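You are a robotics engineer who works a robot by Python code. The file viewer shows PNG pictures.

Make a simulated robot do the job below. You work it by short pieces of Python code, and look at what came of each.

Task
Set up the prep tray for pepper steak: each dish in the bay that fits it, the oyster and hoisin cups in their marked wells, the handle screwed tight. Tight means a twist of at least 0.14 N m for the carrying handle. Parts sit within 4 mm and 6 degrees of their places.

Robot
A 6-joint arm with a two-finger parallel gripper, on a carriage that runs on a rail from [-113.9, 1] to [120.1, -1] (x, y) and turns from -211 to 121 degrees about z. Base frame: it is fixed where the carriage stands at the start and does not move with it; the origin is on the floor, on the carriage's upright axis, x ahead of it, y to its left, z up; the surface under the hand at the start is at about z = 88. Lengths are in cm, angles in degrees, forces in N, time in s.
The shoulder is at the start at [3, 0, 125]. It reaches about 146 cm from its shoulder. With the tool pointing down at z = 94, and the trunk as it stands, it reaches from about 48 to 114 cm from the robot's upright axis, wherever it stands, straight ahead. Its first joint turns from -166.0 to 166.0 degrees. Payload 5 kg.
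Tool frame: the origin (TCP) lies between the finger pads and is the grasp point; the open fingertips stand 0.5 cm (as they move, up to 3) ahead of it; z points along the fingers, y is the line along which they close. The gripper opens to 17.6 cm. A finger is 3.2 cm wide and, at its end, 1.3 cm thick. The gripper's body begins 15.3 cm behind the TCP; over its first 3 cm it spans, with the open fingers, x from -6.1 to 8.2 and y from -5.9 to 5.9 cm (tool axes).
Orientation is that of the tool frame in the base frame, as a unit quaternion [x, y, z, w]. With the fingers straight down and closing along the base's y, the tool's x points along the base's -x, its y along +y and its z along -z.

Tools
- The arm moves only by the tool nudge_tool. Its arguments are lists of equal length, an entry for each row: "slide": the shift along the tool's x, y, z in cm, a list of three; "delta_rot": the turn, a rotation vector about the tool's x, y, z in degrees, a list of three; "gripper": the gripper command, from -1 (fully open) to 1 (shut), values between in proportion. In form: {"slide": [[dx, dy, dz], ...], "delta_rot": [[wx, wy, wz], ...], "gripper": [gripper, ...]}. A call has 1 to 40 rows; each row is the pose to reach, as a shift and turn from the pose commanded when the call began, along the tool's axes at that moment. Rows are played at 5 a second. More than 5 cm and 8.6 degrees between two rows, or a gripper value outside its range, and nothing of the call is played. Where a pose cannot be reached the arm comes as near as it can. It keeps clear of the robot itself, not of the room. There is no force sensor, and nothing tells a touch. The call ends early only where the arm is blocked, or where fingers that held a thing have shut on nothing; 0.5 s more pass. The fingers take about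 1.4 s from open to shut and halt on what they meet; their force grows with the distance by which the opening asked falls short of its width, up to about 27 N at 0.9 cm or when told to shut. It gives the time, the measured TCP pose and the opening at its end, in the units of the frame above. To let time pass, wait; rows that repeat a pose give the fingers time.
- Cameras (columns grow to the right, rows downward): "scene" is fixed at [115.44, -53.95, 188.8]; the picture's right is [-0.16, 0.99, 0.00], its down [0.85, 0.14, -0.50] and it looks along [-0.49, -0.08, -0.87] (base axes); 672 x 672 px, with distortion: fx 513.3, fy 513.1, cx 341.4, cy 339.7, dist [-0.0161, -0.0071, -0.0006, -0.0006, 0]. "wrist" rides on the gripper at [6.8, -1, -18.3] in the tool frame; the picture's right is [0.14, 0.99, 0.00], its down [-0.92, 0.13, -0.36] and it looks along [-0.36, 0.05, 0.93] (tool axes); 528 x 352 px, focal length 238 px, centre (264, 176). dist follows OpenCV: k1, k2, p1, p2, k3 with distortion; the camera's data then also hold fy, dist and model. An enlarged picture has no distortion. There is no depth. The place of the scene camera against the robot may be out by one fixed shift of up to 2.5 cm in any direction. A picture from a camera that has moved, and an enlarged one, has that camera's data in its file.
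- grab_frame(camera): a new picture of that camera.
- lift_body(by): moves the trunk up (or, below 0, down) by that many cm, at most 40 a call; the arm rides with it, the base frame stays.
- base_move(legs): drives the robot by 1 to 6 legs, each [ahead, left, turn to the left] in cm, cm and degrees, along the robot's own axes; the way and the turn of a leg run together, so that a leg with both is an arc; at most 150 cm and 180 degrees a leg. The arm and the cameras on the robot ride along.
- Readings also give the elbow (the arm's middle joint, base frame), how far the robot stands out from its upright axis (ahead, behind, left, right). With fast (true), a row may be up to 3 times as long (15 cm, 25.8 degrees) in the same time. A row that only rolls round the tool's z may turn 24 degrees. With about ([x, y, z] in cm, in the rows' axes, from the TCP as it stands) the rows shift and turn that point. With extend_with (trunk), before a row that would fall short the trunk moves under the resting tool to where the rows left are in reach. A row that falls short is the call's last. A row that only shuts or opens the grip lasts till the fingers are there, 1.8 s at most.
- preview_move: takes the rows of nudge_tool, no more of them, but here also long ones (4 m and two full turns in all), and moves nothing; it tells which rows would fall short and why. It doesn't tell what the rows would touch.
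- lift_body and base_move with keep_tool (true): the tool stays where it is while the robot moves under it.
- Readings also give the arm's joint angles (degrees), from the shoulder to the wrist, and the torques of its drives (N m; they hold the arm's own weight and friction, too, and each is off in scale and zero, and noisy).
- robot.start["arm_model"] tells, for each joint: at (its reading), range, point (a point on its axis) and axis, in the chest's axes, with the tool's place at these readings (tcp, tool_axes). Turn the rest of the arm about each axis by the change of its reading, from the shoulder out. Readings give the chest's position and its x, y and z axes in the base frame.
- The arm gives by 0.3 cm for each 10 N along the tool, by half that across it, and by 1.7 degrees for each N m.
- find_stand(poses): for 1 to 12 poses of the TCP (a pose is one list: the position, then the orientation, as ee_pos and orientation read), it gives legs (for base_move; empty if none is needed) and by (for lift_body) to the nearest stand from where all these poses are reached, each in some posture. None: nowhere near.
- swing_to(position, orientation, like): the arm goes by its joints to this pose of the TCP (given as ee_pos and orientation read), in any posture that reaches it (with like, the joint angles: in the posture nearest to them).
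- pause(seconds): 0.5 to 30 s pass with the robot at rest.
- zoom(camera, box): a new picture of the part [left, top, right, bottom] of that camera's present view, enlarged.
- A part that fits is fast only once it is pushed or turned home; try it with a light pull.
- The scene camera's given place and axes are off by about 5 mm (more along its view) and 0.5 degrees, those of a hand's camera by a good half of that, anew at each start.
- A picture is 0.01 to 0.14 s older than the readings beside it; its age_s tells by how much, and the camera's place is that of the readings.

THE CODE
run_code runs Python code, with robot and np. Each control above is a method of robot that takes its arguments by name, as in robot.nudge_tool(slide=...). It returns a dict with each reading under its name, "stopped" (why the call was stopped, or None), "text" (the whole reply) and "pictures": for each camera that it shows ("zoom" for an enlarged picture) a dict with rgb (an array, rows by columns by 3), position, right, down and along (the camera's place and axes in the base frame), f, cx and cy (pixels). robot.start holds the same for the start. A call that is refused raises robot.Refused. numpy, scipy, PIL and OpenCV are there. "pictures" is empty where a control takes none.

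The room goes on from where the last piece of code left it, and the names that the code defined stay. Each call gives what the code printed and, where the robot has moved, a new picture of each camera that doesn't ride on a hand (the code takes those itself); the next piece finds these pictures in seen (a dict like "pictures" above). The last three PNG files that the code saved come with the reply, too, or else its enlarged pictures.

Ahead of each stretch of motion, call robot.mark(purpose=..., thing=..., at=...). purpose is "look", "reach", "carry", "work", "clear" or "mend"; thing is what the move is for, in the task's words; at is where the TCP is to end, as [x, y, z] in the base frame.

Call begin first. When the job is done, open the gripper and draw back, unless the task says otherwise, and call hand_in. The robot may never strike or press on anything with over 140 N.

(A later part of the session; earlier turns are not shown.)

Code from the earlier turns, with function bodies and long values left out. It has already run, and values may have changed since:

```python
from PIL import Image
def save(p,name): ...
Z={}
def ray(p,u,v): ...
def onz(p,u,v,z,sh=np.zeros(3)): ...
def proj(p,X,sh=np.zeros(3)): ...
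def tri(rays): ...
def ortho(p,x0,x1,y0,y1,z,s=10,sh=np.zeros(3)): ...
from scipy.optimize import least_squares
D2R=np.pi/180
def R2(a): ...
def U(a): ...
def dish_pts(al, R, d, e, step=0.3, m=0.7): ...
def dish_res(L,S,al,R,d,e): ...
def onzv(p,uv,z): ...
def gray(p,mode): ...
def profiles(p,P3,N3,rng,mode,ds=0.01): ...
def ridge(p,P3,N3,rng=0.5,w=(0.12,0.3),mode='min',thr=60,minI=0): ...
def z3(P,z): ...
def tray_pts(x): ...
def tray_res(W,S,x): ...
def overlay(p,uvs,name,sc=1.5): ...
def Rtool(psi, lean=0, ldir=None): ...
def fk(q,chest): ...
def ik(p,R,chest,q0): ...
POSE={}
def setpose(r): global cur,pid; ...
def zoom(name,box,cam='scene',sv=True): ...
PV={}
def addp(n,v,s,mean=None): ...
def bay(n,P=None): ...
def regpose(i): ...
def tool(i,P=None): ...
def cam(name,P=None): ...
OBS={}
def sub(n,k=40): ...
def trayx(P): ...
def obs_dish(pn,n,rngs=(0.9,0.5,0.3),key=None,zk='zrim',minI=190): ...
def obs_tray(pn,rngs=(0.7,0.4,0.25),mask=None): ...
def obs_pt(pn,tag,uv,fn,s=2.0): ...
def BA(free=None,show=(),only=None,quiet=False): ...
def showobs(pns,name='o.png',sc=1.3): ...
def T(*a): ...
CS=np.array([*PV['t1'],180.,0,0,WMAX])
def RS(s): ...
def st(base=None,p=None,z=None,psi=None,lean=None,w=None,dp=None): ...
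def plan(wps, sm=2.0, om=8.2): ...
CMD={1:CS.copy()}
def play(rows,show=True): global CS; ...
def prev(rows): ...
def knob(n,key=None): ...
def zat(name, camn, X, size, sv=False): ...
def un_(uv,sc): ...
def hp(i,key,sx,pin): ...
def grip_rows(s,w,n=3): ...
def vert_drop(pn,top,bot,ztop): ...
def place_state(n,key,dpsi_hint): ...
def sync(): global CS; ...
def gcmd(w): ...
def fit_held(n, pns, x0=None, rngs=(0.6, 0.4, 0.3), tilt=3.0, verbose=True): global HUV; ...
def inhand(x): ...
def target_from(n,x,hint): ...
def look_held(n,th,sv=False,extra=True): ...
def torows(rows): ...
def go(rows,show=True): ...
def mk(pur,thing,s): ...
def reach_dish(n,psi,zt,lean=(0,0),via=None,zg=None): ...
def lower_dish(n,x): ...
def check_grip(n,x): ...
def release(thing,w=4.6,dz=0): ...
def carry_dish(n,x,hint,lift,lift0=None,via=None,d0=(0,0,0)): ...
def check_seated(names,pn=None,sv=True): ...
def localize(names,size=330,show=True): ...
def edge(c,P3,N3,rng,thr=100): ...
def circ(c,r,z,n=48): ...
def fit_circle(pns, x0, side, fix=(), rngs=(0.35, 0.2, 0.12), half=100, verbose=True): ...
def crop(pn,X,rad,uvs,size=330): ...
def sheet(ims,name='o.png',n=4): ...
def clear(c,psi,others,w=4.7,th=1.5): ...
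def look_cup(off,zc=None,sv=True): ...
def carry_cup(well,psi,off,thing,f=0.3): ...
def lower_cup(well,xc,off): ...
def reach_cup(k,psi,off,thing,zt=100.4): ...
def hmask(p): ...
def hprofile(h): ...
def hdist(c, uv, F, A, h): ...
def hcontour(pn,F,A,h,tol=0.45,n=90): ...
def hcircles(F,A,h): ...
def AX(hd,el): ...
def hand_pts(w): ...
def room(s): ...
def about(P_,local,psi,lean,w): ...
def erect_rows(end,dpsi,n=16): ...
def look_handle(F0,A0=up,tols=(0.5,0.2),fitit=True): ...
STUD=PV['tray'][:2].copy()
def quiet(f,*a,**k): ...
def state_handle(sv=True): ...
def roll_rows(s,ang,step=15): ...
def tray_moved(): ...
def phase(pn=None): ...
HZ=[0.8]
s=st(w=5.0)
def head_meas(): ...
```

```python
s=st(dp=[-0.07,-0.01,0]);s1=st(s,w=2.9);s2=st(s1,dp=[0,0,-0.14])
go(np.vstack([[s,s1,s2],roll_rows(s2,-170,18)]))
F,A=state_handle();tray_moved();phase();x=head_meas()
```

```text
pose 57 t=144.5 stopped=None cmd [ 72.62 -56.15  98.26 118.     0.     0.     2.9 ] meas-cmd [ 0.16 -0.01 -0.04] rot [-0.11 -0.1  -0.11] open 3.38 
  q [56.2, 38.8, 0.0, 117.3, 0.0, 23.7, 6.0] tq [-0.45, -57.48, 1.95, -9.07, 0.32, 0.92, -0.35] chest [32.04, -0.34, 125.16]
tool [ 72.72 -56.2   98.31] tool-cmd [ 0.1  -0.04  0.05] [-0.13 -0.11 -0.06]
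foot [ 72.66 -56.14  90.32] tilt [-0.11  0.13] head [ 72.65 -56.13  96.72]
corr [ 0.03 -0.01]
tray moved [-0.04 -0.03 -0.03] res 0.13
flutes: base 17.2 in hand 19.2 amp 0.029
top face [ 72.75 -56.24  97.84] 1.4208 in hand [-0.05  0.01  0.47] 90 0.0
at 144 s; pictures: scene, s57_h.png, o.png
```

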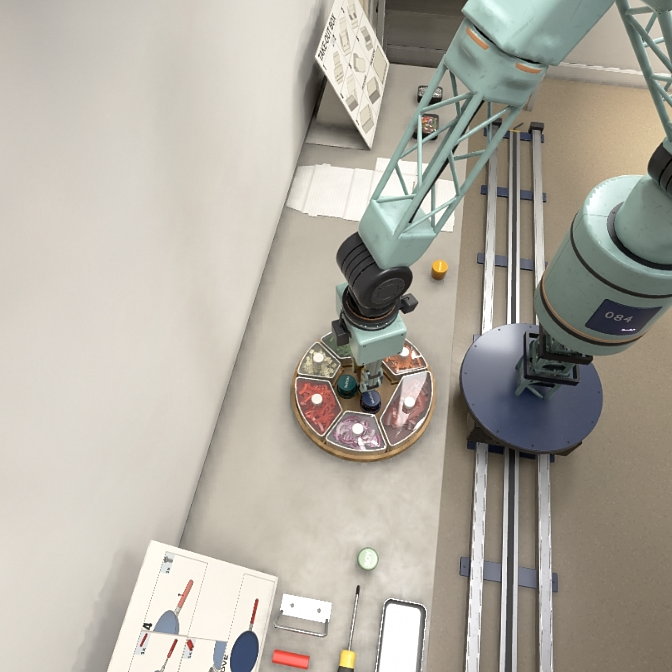

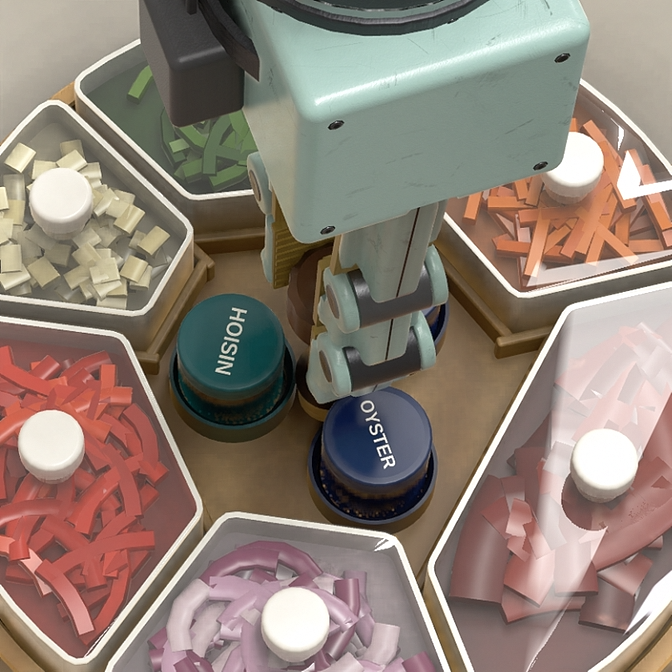

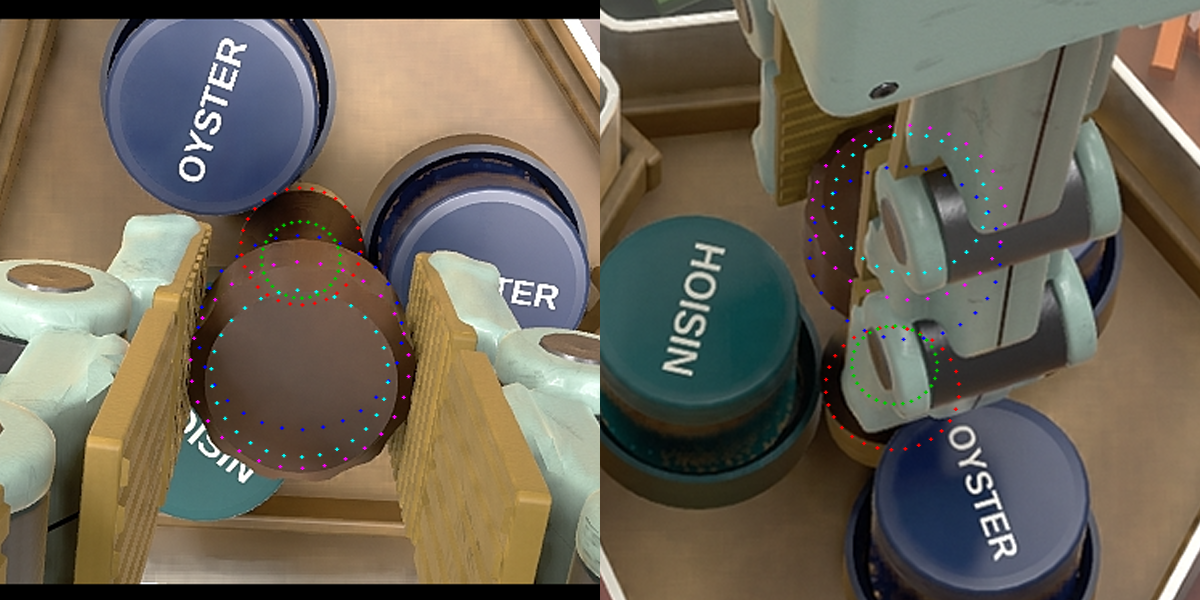

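```python
def top_face(i,rtrue=None):
    t,R=tool(i);c=dict(cam(f'w{i}_h'));Ri=R.inv();Fl=np.diag([1,-1,-1.])
    c['position']=Fl@Ri.apply(c['position']-t)
    for a in('right','down','along'): c[a]=Fl@Ri.apply(c[a])
    x=np.array([0,0,1.42]);z=-0.47
    for rng in(0.16,0.1):
        a=np.arange(0,360,3.);uv,ok=edge(c,z3(x[:2]+x[2]*U(a).T,z),z3(U(a).T,0),rng,thr=40)
        r=least_squares(lambda y:np.linalg.norm(onzv(c,uv,z)[:,:2]-y[:2],axis=1)-y[2],x,loss='cauchy',f_scale=0.02);x=r.x
    X=np.r_[x[:2],z]
    if rtrue: X=c['position']+(X-c['position'])*rtrue/x[2]
    return x[2],Fl@X,t+R.apply(Fl@X)
r50=top_face(50)[0];ztop0=top_face(50,r50)[2][2]
for i in range(49,pid+1):
    a,b,c_=top_face(i,r50);print(i,round(a,4),b,c_,'foot above collar',round(c_[2]-ztop0+88.07-90.42,2),'psi',CMD[i][3])
```

```text
49 1.4042 [-0.42  0.16  1.28] [ 52.41 -68.83  94.59] foot above collar -3.21 psi 187.11697105435528
50 1.4651 [-0.02 -0.    0.47] [ 52.18 -68.83  95.44] foot above collar -2.35 psi 187.11697105435528
51 1.4038 [-0.24  0.04  1.28] [ 72.58 -55.87  99.66] foot above collar 1.87 psi 288.0
52 1.4657 [-0.02  0.01  0.46] [ 72.51 -56.16  98.77] foot above collar 0.98 psi 288.0
53 1.4697 [-0.    0.    0.41] [ 72.62 -56.09  98.28] foot above collar 0.49 psi 288.0
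54 1.4648 [-0.02 -0.    0.47] [ 72.76 -56.11  98.19] foot above collar 0.39 psi 198.0
55 1.4108 [-0.29  0.05  1.19] [ 72.4  -56.01  97.31] foot above collar -0.48 psi -40.0
56 1.4157 [-0.28  0.1   1.12] [ 72.5  -55.88  97.3 ] foot above collar -0.49 psi 288.0
57 1.4201 [-0.27  0.04  1.06] [ 72.88 -56.42  97.25] foot above collar -0.55 psi 118.0
at 144 s; pictures: none, as the robot has not moved
```

```python
s=st(dp=[0,0,-0.06])
rows=np.vstack([[st(s,psi=s[3]-6)],roll_rows(st(s,psi=s[3]-6),-74,14)])
go(rows)
F,A=state_handle();tray_moved();phase()
```

```text
pose 58 t=146.4 stopped=None cmd [ 72.62 -56.15  98.2   38.     0.     0.     2.9 ] meas-cmd [0.1  0.01 0.03] rot [-0.49  0.03 -0.13] open 3.38 
  q [56.0, 38.8, 0.0, 117.5, -0.8, 23.4, 87.0] tq [-2.92, -57.17, 2.06, -7.68, 0.32, 0.31, -0.37] chest [32.02, -0.33, 125.16]
tool [ 72.7  -56.17  98.26] tool-cmd [ 0.08 -0.01  0.06] [-0.49  0.18 -0.05]
foot [ 72.73 -56.15  90.27] tilt [0.18 0.49] head [ 72.75 -56.09  96.67]
corr [-0.04 -0.01]
tray moved [-0.04 -0.03 -0.03] res 0.14
flutes: base 2.5 in hand 24.6 amp 0.025
at 146 s; pictures: scene, s58_h.png, o.png
```

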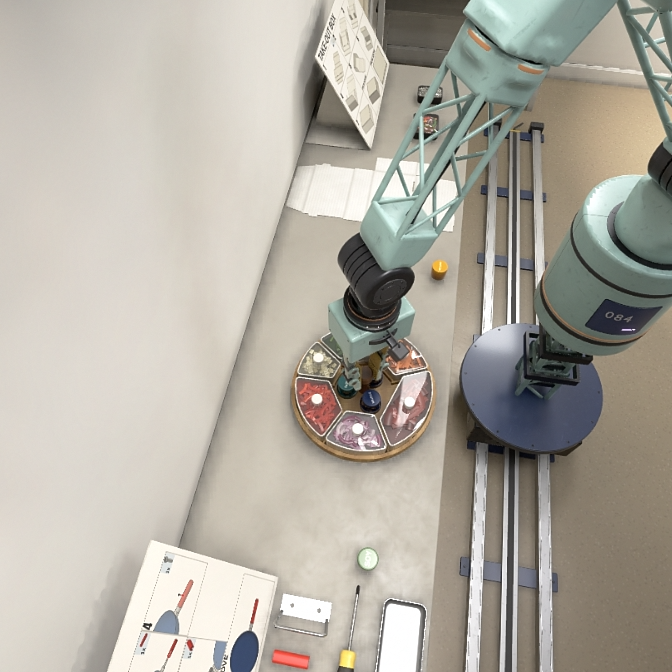

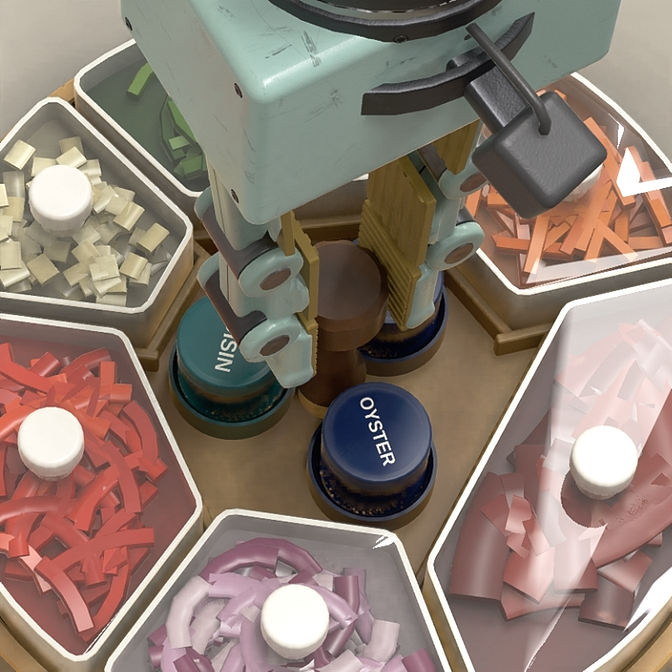

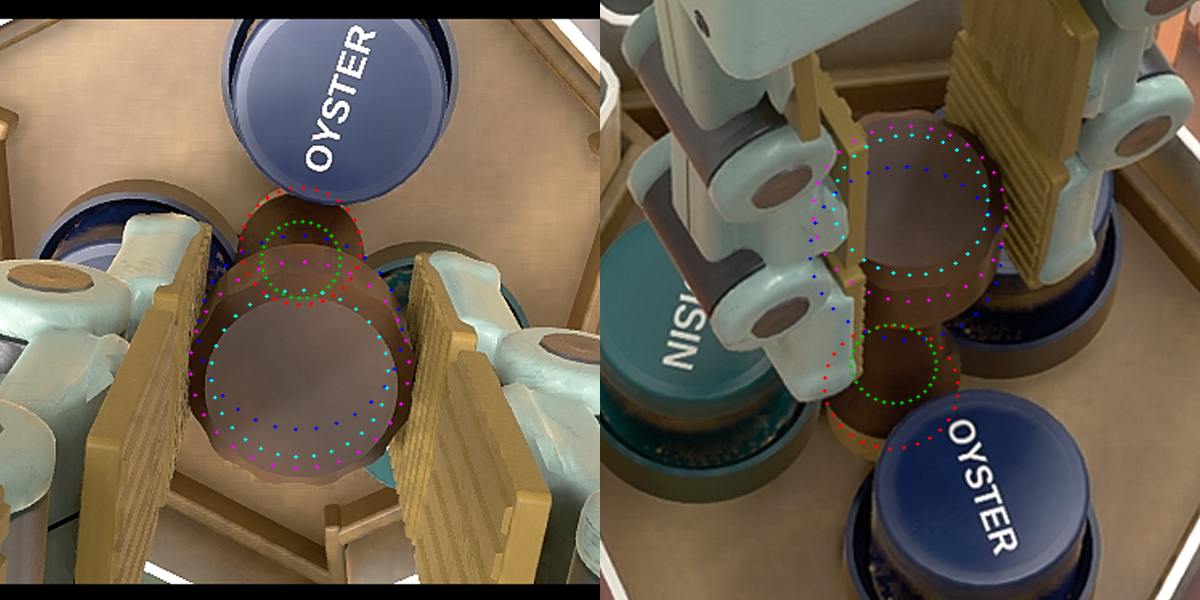

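```python
s=st(dp=[-0.02,-0.05,0])
go(np.array([st(s,psi=s[3]-a) for a in(4,10,14)]))
F,A=state_handle();tray_moved();phase()
```

```text
pose 59 t=147.3 stopped=None cmd [ 72.6 -56.2  98.2  24.    0.    0.    2.9] meas-cmd [ 0.09  0.08 -0.04] rot [ 0.1   0.32 -0.33] open 3.38 
  q [56.1, 38.9, 0.0, 117.1, -0.5, 24.1, 100.7] tq [1.81, -58.42, 1.13, -9.61, -0.6, 0.0, -0.12] chest [32.05, -0.34, 125.16]
tool [ 72.71 -56.2   98.24] tool-cmd [0.1  0.01 0.04] [-0.    0.38 -0.13]
foot [ 72.73 -56.12  90.25] tilt [0.38 0.  ] head [ 72.77 -56.12  96.65]
corr [-0.03 -0.03]
tray moved [-0.04 -0.03 -0.03] res 0.14
flutes: base 19.8 in hand 26.0 amp 0.005
at 147 s; pictures: scene, s59_h.png, o.png
```

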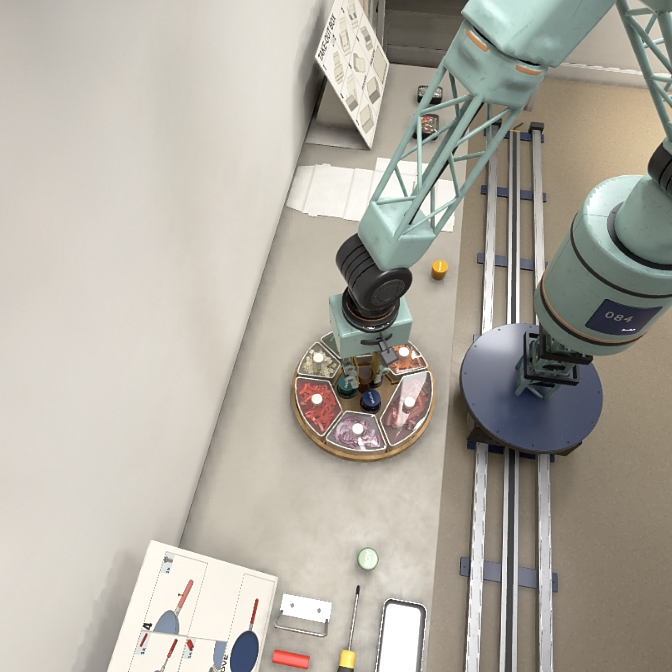

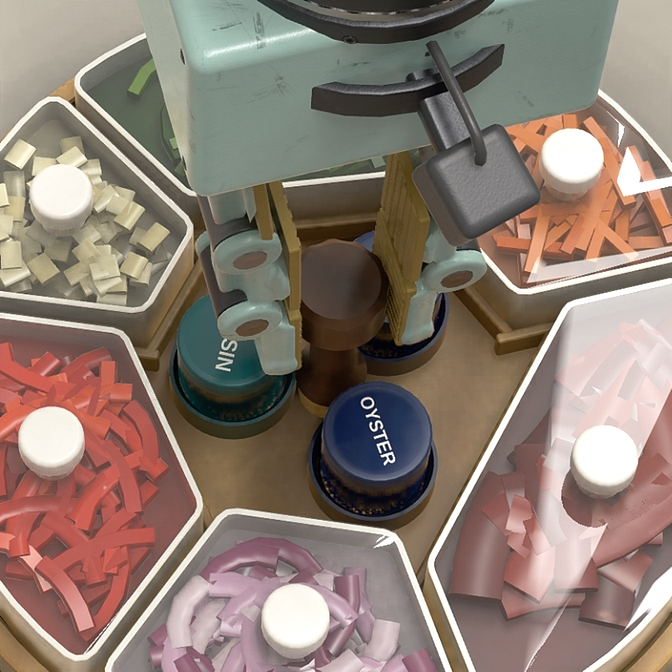

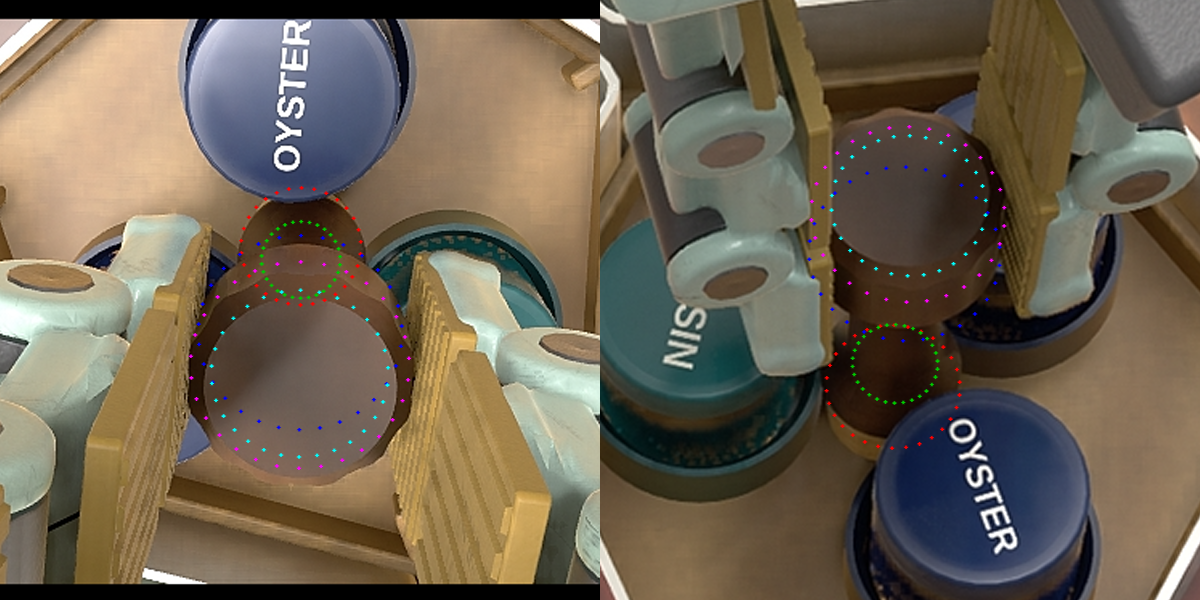

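```python
def enh(a,lo=40,hi=150): return np.clip((a.astype(float)-lo)/(hi-lo)*255,0,255).astype('uint8')
def wcrop(i):
    t,R=tool(i);return enh(crop(f'w{i}_h',t+R.apply([0,0,0.8]),2.6,[],400),30,170)
SX=STUD+[-0.04,-0.03]
def scrop(i,ztop):
    return enh(crop(f's{i}_h',[*SX,95.5],4.2,[circ(SX,1.44,ztop),circ(SX,1.12,90.42)],400),10,170)
sheet([wcrop(i) for i in(54,58,59)]+[scrop(i,z) for i,z in((54,98.2),(58,98.0),(59,98.0))],n=3)
for i in(48,49,50,54,58,59):
    c=cam(f's{i}_h');ax=np.array([52.11,-68.9]) if i<51 else SX;z=95.45 if i<51 else 98.1
    x=np.r_[ax,1.44]
    for rng in(0.2,0.1):
        a=np.arange(0,360,3.);uv,ok=edge(c,z3(x[:2]+x[2]*U(a).T,z),z3(U(a).T,0),rng,thr=30)
        x=least_squares(lambda y:np.linalg.norm(onzv(c,uv,z)[:,:2]-y[:2],axis=1)-y[2],x,loss='cauchy',f_scale=0.02).x
    o=c['position'];d=np.r_[x[:2],z]-o;k=(ax-o[:2])@d[:2]/(d[:2]@d[:2]);print(i,x,o+k*d)
```

```text
48 [ 52.06 -68.94   1.42] [ 52.12 -68.93  95.53]
49 [ 52.06 -68.94   1.41] [ 52.12 -68.93  95.54]
50 [ 52.05 -68.87   1.42] [ 52.1  -68.85  95.53]
54 [ 72.5  -56.22   1.46] [ 72.66 -56.21  98.42]
58 [ 72.66 -56.18   1.39] [ 72.65 -56.18  98.09]
59 [ 72.59 -56.23   1.46] [ 72.66 -56.23  98.24]
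at 147 s; pictures: o.png
```

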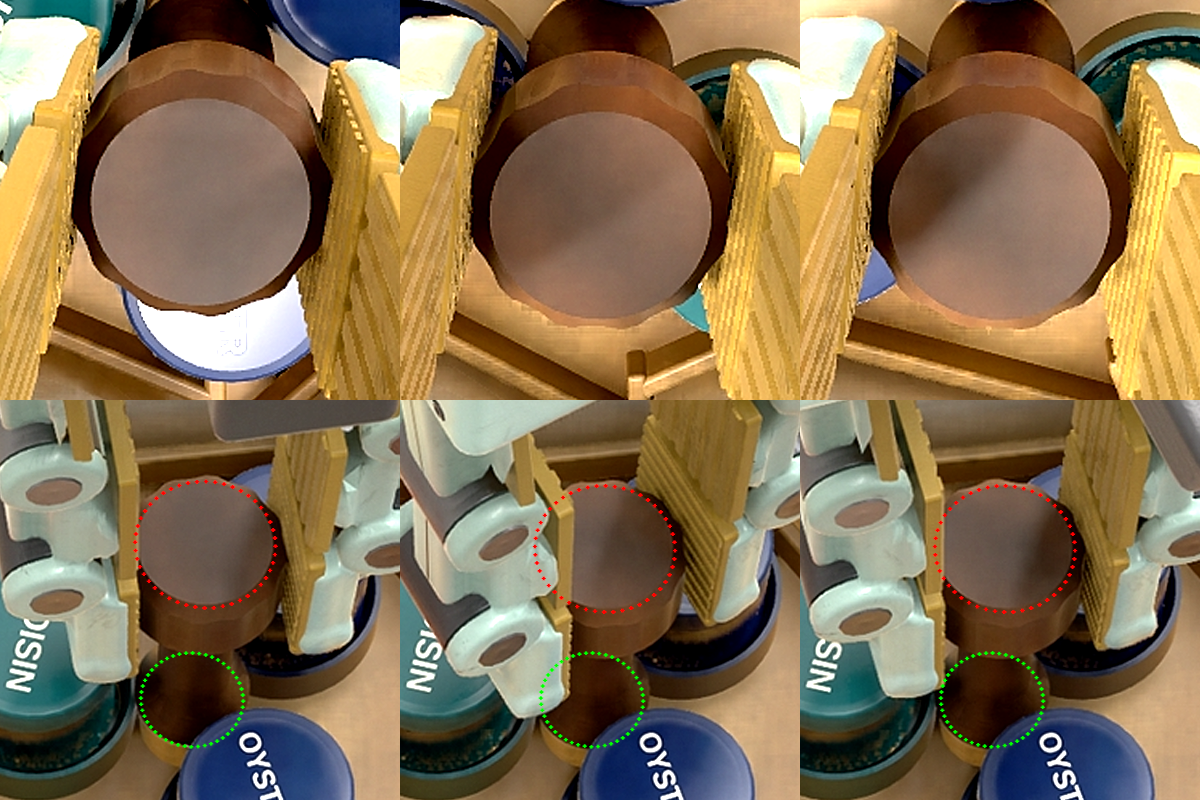

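```python
def phase(pn=None):
    pn=pn or f'w{pid}_h';c=cam(pn);i=Z[pn]['pid'];t,R=tool(i);xa=R.apply([1,0,0]);psi=np.arctan2(xa[1],xa[0])/D2R
    # top face from the near side's crisp edge
    z=t[2]-0.4;x=np.r_[(t+R.apply([-0.03,0,0.4]))[:2],1.42];q=dict(c);q['rgb']=c['rgb'][...,[2,2,2]]
    for rng in(0.18,0.08):
        a=psi+np.arange(-125,125,3.);uv,ok=edge(q,z3(x[:2]+x[2]*U(a).T,z),z3(U(a).T,0),rng,thr=40)
        x=least_squares(lambda y:np.linalg.norm(onzv(c,uv,z)[:,:2]-y[:2],axis=1)-y[2],x,loss='cauchy',f_scale=0.02).x
    X=c['position']+(np.r_[x[:2],z]-c['position'])*RT[0]/x[2];c0=X-[0,0,0.3];o=[]
    for a0,rg in((180,0.12),(0,0.1)):
        a=psi+a0+np.linspace(-60,60,160)
        uv,ok=edge(c,z3(c0[:2]+1.665*U(a).T,c0[2]),z3(U(a).T,0),rg,thr=30);W=onzv(c,uv,c0[2])[:,:2]-c0[:2]
        rr=np.hypot(*W.T);an=np.arctan2(W[:,1],W[:,0]);B=np.c_[np.ones_like(an),np.cos(an),np.sin(an),np.cos(12*an),np.sin(12*an)]
        k=least_squares(lambda k:B@k-rr,[1.66,0,0,0,0],loss='cauchy',f_scale=0.015).x
        ph=np.arctan2(k[4],k[3])/12/D2R;o.append(f'base {ph%30:.1f} hand {(ph-psi)%30:.1f} amp {np.hypot(k[3],k[4]):.3f}')
    print(i,'r %.4f'%x[2],'top',X,'in hand',R.inv().apply(X-t),o);return x[2]
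RT=[1.42];RT[0]=phase('w50_h')
for i in range(49,60): phase(f'w{i}_h')
go(roll_rows(CS,-64,18));quiet(state_handle);phase()
s=st(w=5.0)
go(np.vstack([[s],roll_rows(s,328,23)]));quiet(state_handle);phase();tray_moved();
```

```text
50 r 1.4013 top [ 52.17 -68.82  95.27] in hand [-0.01  0.01  0.65] ['base 22.7 hand 15.3 amp 0.032', 'base 22.7 hand 15.3 amp 0.034']
49 r 1.4001 top [ 52.1  -68.92  95.45] in hand [-0.11  0.12  0.42] ['base 22.8 hand 15.4 amp 0.032', 'base 23.0 hand 15.6 amp 0.033']
50 r 1.4013 top [ 52.08 -68.84  95.51] in hand [ 0.08 -0.    0.4 ] ['base 22.7 hand 15.3 amp 0.032', 'base 22.9 hand 15.5 amp 0.033']
51 r 1.3998 top [ 72.71 -56.14 100.53] in hand [ 0.07 -0.    0.42] ['base 3.1 hand 15.1 amp 0.033', 'base 3.6 hand 15.5 amp 0.033']
52 r 1.3998 top [ 72.55 -56.25  98.82] in hand [ 0.07 -0.    0.42] ['base 3.4 hand 15.4 amp 0.033', 'base 3.6 hand 15.6 amp 0.032']
53 r 1.3994 top [ 72.65 -56.16  98.27] in hand [ 0.07 -0.    0.43] ['base 3.3 hand 15.3 amp 0.033', 'base 3.5 hand 15.5 amp 0.032']
54 r 1.4008 top [ 72.66 -56.15  98.25] in hand [ 0.08 -0.01  0.41] ['base 3.5 hand 15.5 amp 0.032', 'base 3.4 hand 15.3 amp 0.034']
55 r 1.4065 top [ 72.67 -56.17  98.17] in hand [0.02 0.01 0.33] ['base 6.6 hand 16.5 amp 0.033', 'base 6.7 hand 16.7 amp 0.032']
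56 r 1.4125 top [ 72.64 -56.17  98.17] in hand [0.03 0.06 0.25] ['base 6.5 hand 17.9 amp 0.032', 'base 6.7 hand 18.1 amp 0.032']
57 r 1.4163 top [ 72.7  -56.16  98.1 ] in hand [ 0.04 -0.01  0.2 ] ['base 16.7 hand 18.8 amp 0.031', 'base 19.3 hand 21.3 amp 0.011']
58 r 1.4179 top [ 72.69 -56.18  98.08] in hand [-0.02  0.    0.18] ['base 28.6 hand 20.6 amp 0.034', 'base 29.1 hand 21.1 amp 0.032']
59 r 1.4188 top [ 72.68 -56.2   98.07] in hand [-0.02 -0.01  0.17] ['base 15.1 hand 21.2 amp 0.030', 'base 15.0 hand 21.1 amp 0.032']
pose 60 t=148.7 stopped=None cmd [ 72.6 -56.2  98.2 -40.    0.    0.    2.9] meas-cmd [ 0.02  0.14 -0.06] rot [-0.1   0.16 -0.1 ] open 3.38 
  q [56.1, 38.9, 0.0, 117.3, -0.3, 23.8, 164.3] tq [1.19, -59.59, 2.32, -10.11, 0.19, 0.19, -0.29] chest [32.05, -0.32, 125.16]
60 r 1.4196 top [ 72.65 -56.18  98.06] in hand [-0.02 -0.01  0.16] ['base 11.2 hand 21.2 amp 0.033', 'base 11.2 hand 21.3 amp 0.031']
pose 61 t=153.7 stopped=None cmd [ 72.6 -56.2  98.2 288.    0.    0.    5. ] meas-cmd [ 0.05 -0.01 -0.02] rot [-0.16  0.18  0.4 ] open 4.97 
  q [56.0, 38.9, 0.0, 117.4, -0.4, 23.6, -164.0] tq [0.71, -57.59, 1.58, -9.92, -0.25, 0.03, -0.2] chest [32.04, -0.33, 125.16]
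61 r 1.4220 top [ 72.65 -56.16  98.04] in hand [0.01 0.04 0.13] ['base 11.3 hand 22.9 amp 0.031', 'base 11.3 hand 22.9 amp 0.033']
tray moved [-0.04 -0.03 -0.03] res 0.13
at 154 s; pictures: scene, s60_h.png, s61_h.png, o.png
```

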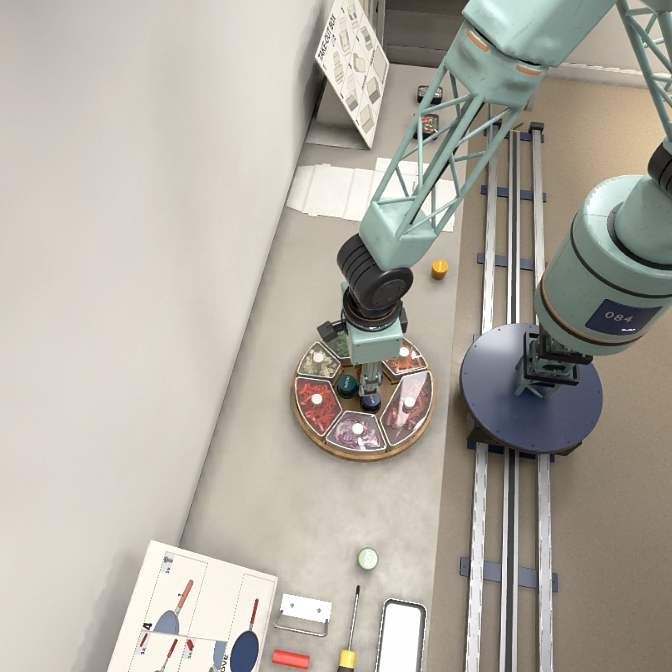

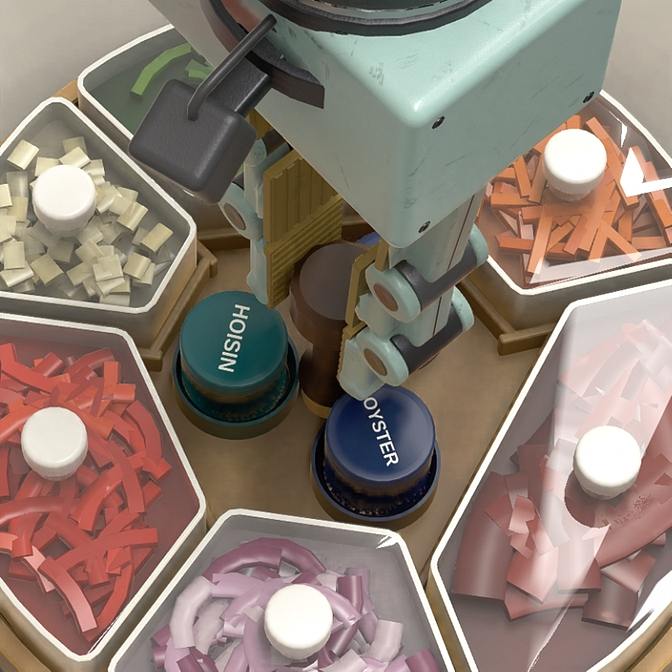

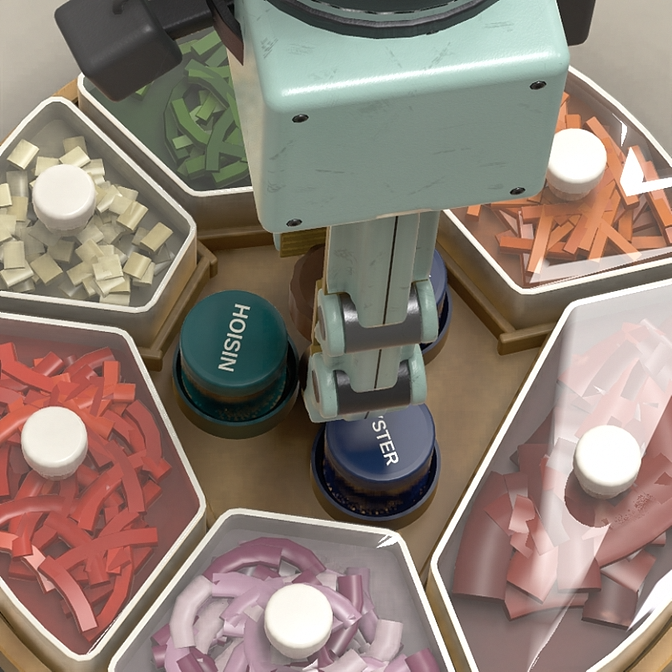

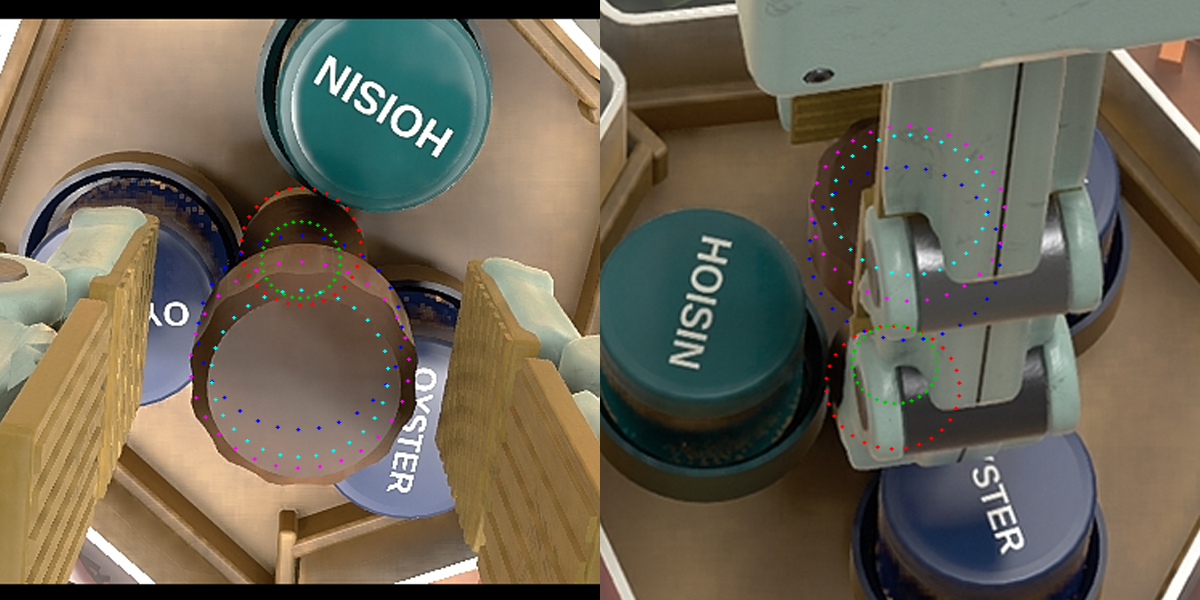

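```python
s=st(w=2.9,dp=[-0.02,0,0]);s2=st(s,dp=[0,0,-0.08])
go(np.vstack([[st(w=2.9),s2],roll_rows(s2,-328,20)]));quiet(state_handle);phase();tray_moved();
```

```text
pose 62 t=159.2 stopped=None cmd [ 72.58 -56.2   98.12 -40.     0.     0.     2.9 ] meas-cmd [ 0.08  0.03 -0.01] rot [-0.12  0.09 -0.03] open 3.33 
  q [56.1, 39.0, 0.0, 117.3, -0.3, 23.6, 164.3] tq [0.08, -61.24, 2.38, -12.18, -0.2, -0.1, -0.35] chest [32.05, -0.34, 125.15]
62 r 1.4229 top [ 72.65 -56.19  97.95] in hand [-0.   -0.    0.12] ['base 13.8 hand 23.9 amp 0.031', 'base 14.0 hand 24.0 amp 0.032']
tray moved [-0.03 -0.03 -0.03] res 0.14
at 159 s; pictures: scene, s62_h.png, o.png
```

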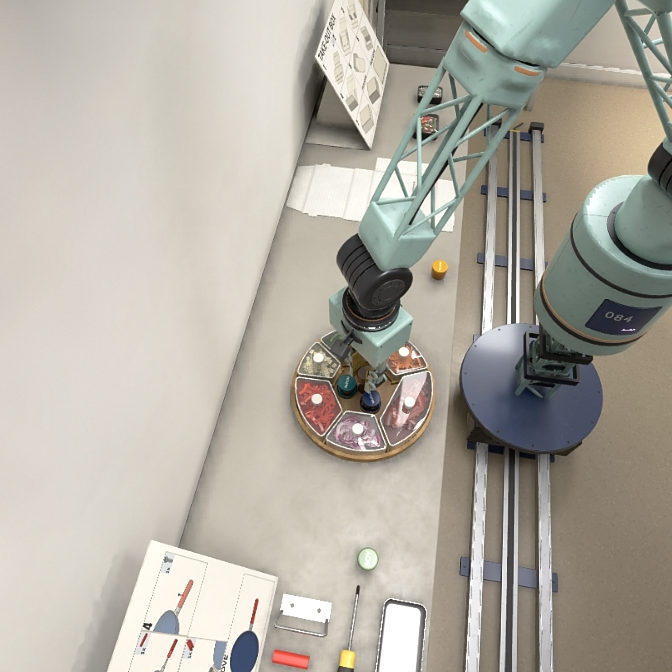

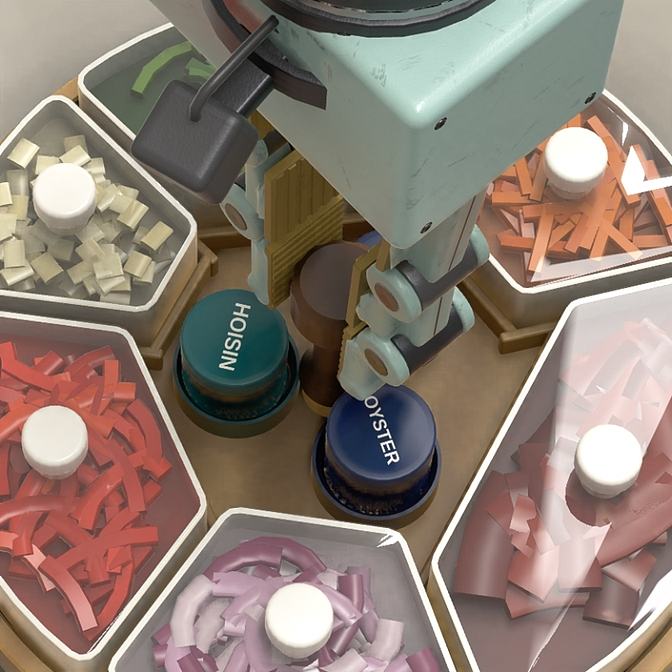

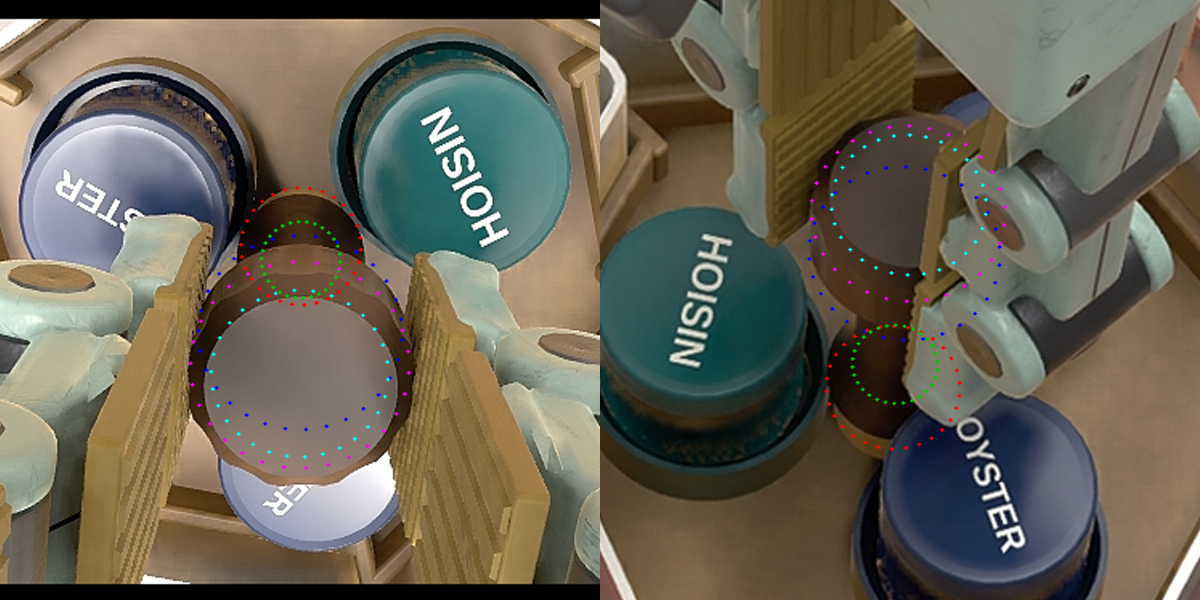

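```python
s=st(w=5.0);back=roll_rows(s,328,23);s1=st(back[-1],w=2.9);s2=st(s1,dp=[0,0,-0.05])
go(np.vstack([[s],back,[s1,s2],roll_rows(s2,-165,18)]));quiet(state_handle);phase();tray_moved();
```

```text
pose 63 t=167.4 stopped=None cmd [ 72.58 -56.2   98.07 123.     0.     0.     2.9 ] meas-cmd [ 0.07  0.13 -0.04] rot [-0.19  0.06 -0.27] open 3.37 
  q [56.1, 38.9, 0.0, 117.5, -0.4, 23.5, 1.6] tq [5.44, -60.2, 1.48, -11.15, -0.86, -0.13, -0.3] chest [32.07, -0.33, 125.15]
63 r 1.4137 top [ 72.69 -56.18  97.89] in hand [-0.12  0.    0.24] ['base 13.2 hand 10.3 amp 0.033', 'base 13.2 hand 10.3 amp 0.032']
tray moved [-0.04 -0.03 -0.03] res 0.13
at 167 s; pictures: scene, s63_h.png, o.png
```

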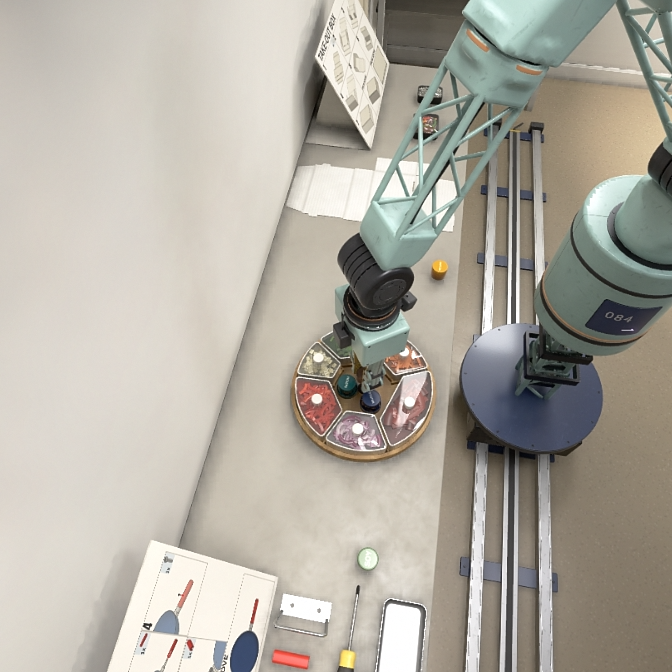

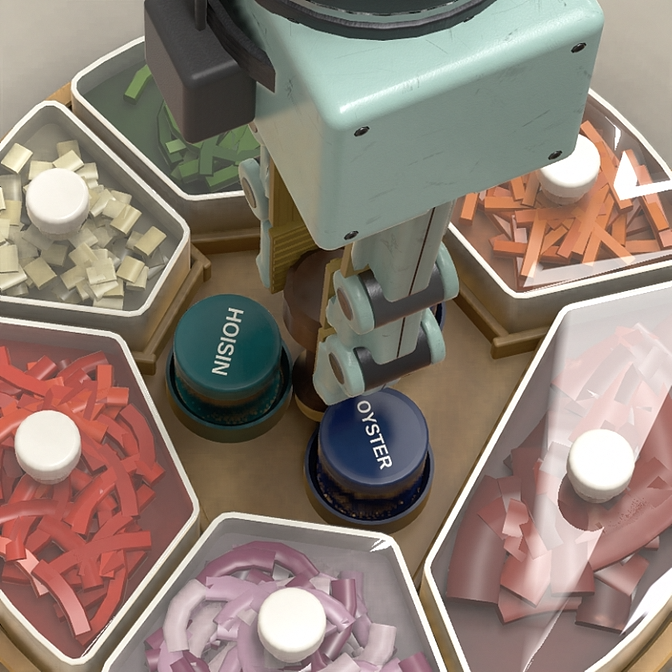

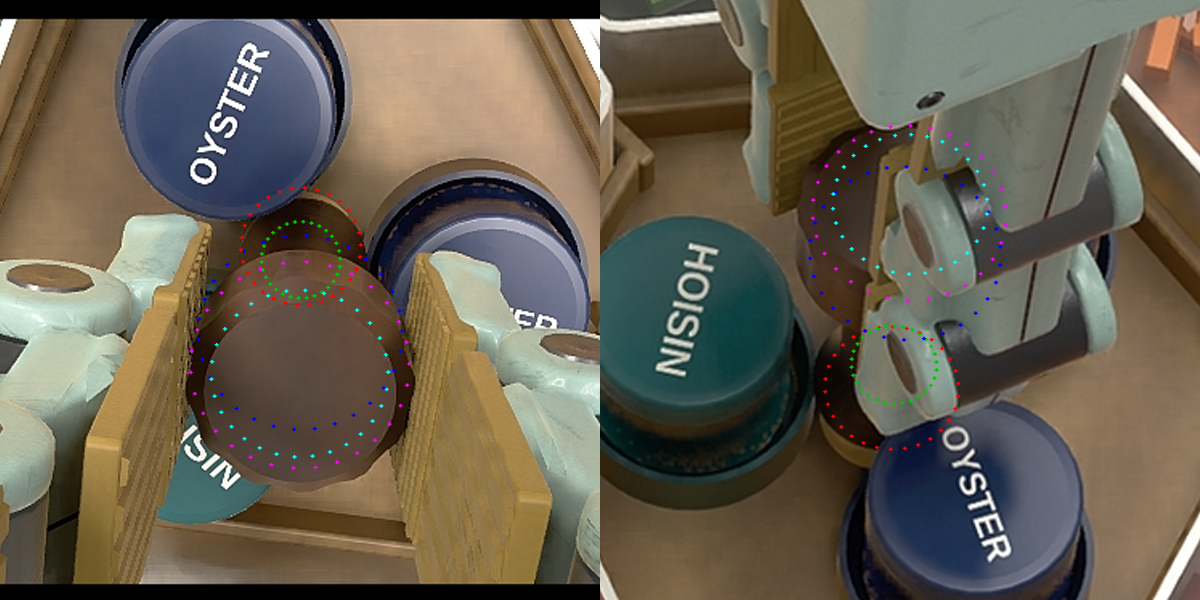

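```python
tq=np.array([[p['joint angles'][6],p['joint torques'][6]] for i,p in POSE.items() if i<63]);print('j7 baseline',tq[:,1].mean(),tq[:,1].std(),np.polyfit(tq[:,0],tq[:,1],1)*[100,1])
s=st(w=2.6,dp=[0.04,0.02,0])
go(np.array([st(s,psi=s[3]-a) for a in(0.5,2.5,5,7.5,10,12)]));quiet(state_handle);phase();tray_moved()
print((tool(pid)[1]*RS(CS).inv()).as_rotvec()/D2R)
```

```text
j7 baseline -0.2039682539682539 0.11041824789580726 [-0.03 -0.21]
pose 64 t=169.4 stopped=None cmd [ 72.62 -56.18  98.07 111.     0.     0.     2.6 ] meas-cmd [ 0.09 -0.01  0.1 ] rot [0.04 0.13 0.23] open 3.33 
  q [56.1, 39.0, 0.0, 117.3, -0.1, 23.8, 12.8] tq [0.17, -56.35, 1.51, -7.46, 0.3, 0.91, -0.04] chest [32.04, -0.33, 125.16]
64 r 1.4121 top [ 72.69 -56.17  97.9 ] in hand [-0.04 -0.01  0.26] ['base 9.6 hand 18.3 amp 0.031', 'base 7.9 hand 16.6 amp 0.041']
tray moved [-0.04 -0.03 -0.04] res 0.13
[0.01 0.05 0.25]
at 169 s; pictures: scene, s64_h.png, o.png
```

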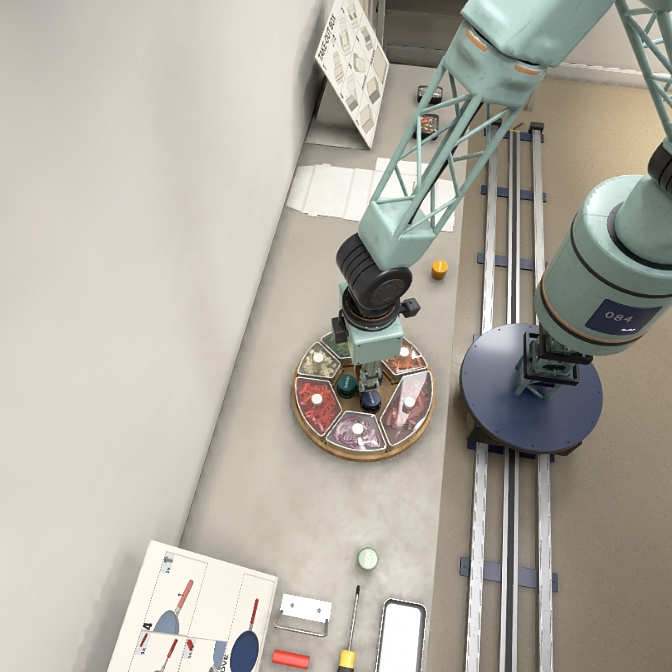

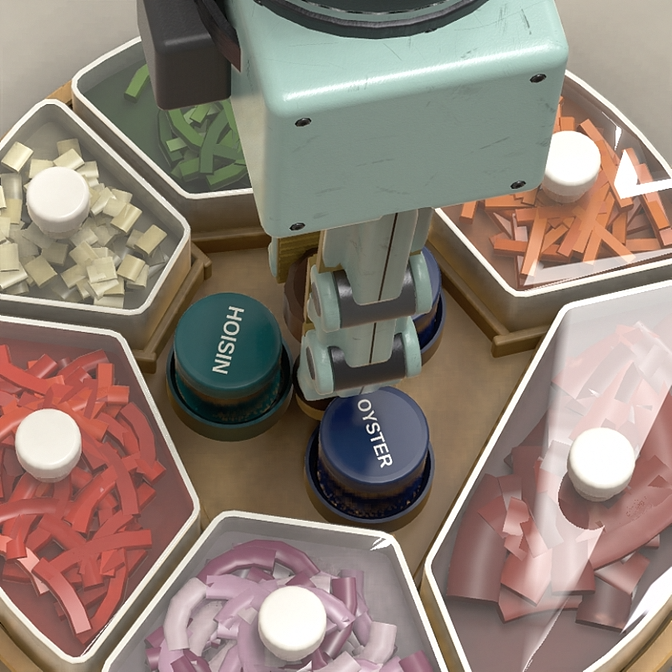

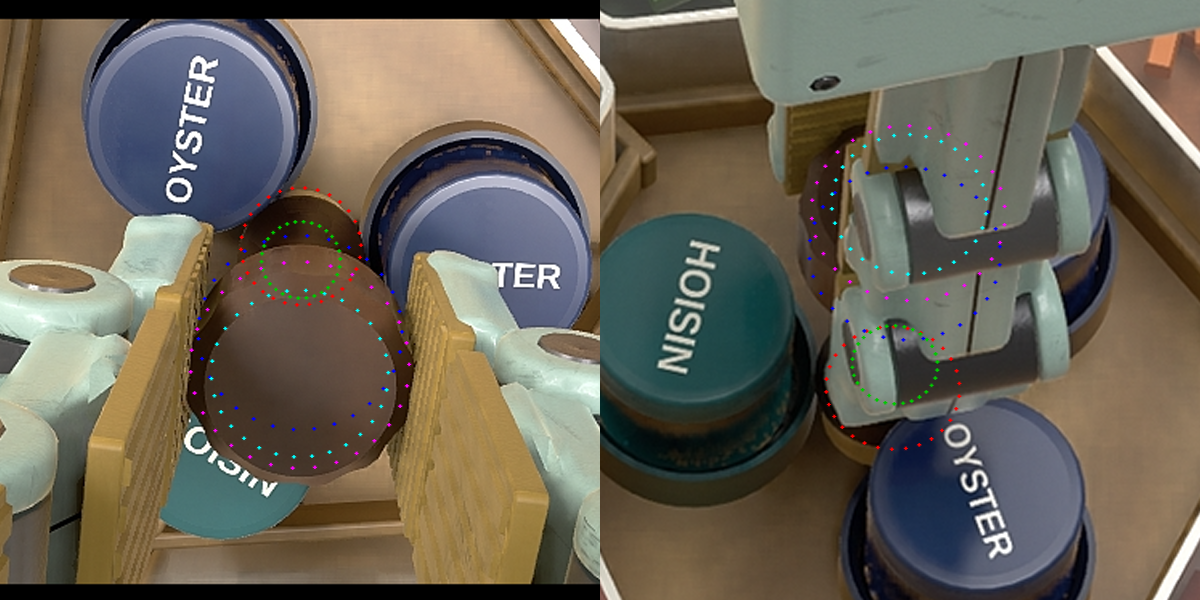

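```python
s=st(w=0,dp=[0,0,0.04])
go(np.array([st(w=0)]+[st(s,psi=s[3]-a) for a in(2,5,8,11,14,17)]));quiet(state_handle);phase();tray_moved()
print((tool(pid)[1]*RS(CS).inv()).as_rotvec()/D2R)
```

```text
pose 65 t=171.4 stopped=None cmd [ 72.62 -56.18  98.11  94.     0.     0.     0.  ] meas-cmd [ 0.07  0.03 -0.03] rot [-0.   -0.08  0.42] open 3.35 
  q [56.2, 39.0, 0.0, 117.4, 0.1, 23.6, 29.4] tq [2.74, -59.54, 1.74, -10.57, -0.45, 0.4, 0.0] chest [32.06, -0.33, 125.15]
65 r 1.4157 top [ 72.69 -56.18  97.9 ] in hand [-0.06 -0.    0.21] ['base 3.1 hand 28.5 amp 0.032', 'base 3.3 hand 28.6 amp 0.032']
tray moved [-0.04 -0.03 -0.04] res 0.12
[-0.06 -0.03  0.62]
at 171 s; pictures: scene, s65_h.png, o.png
```

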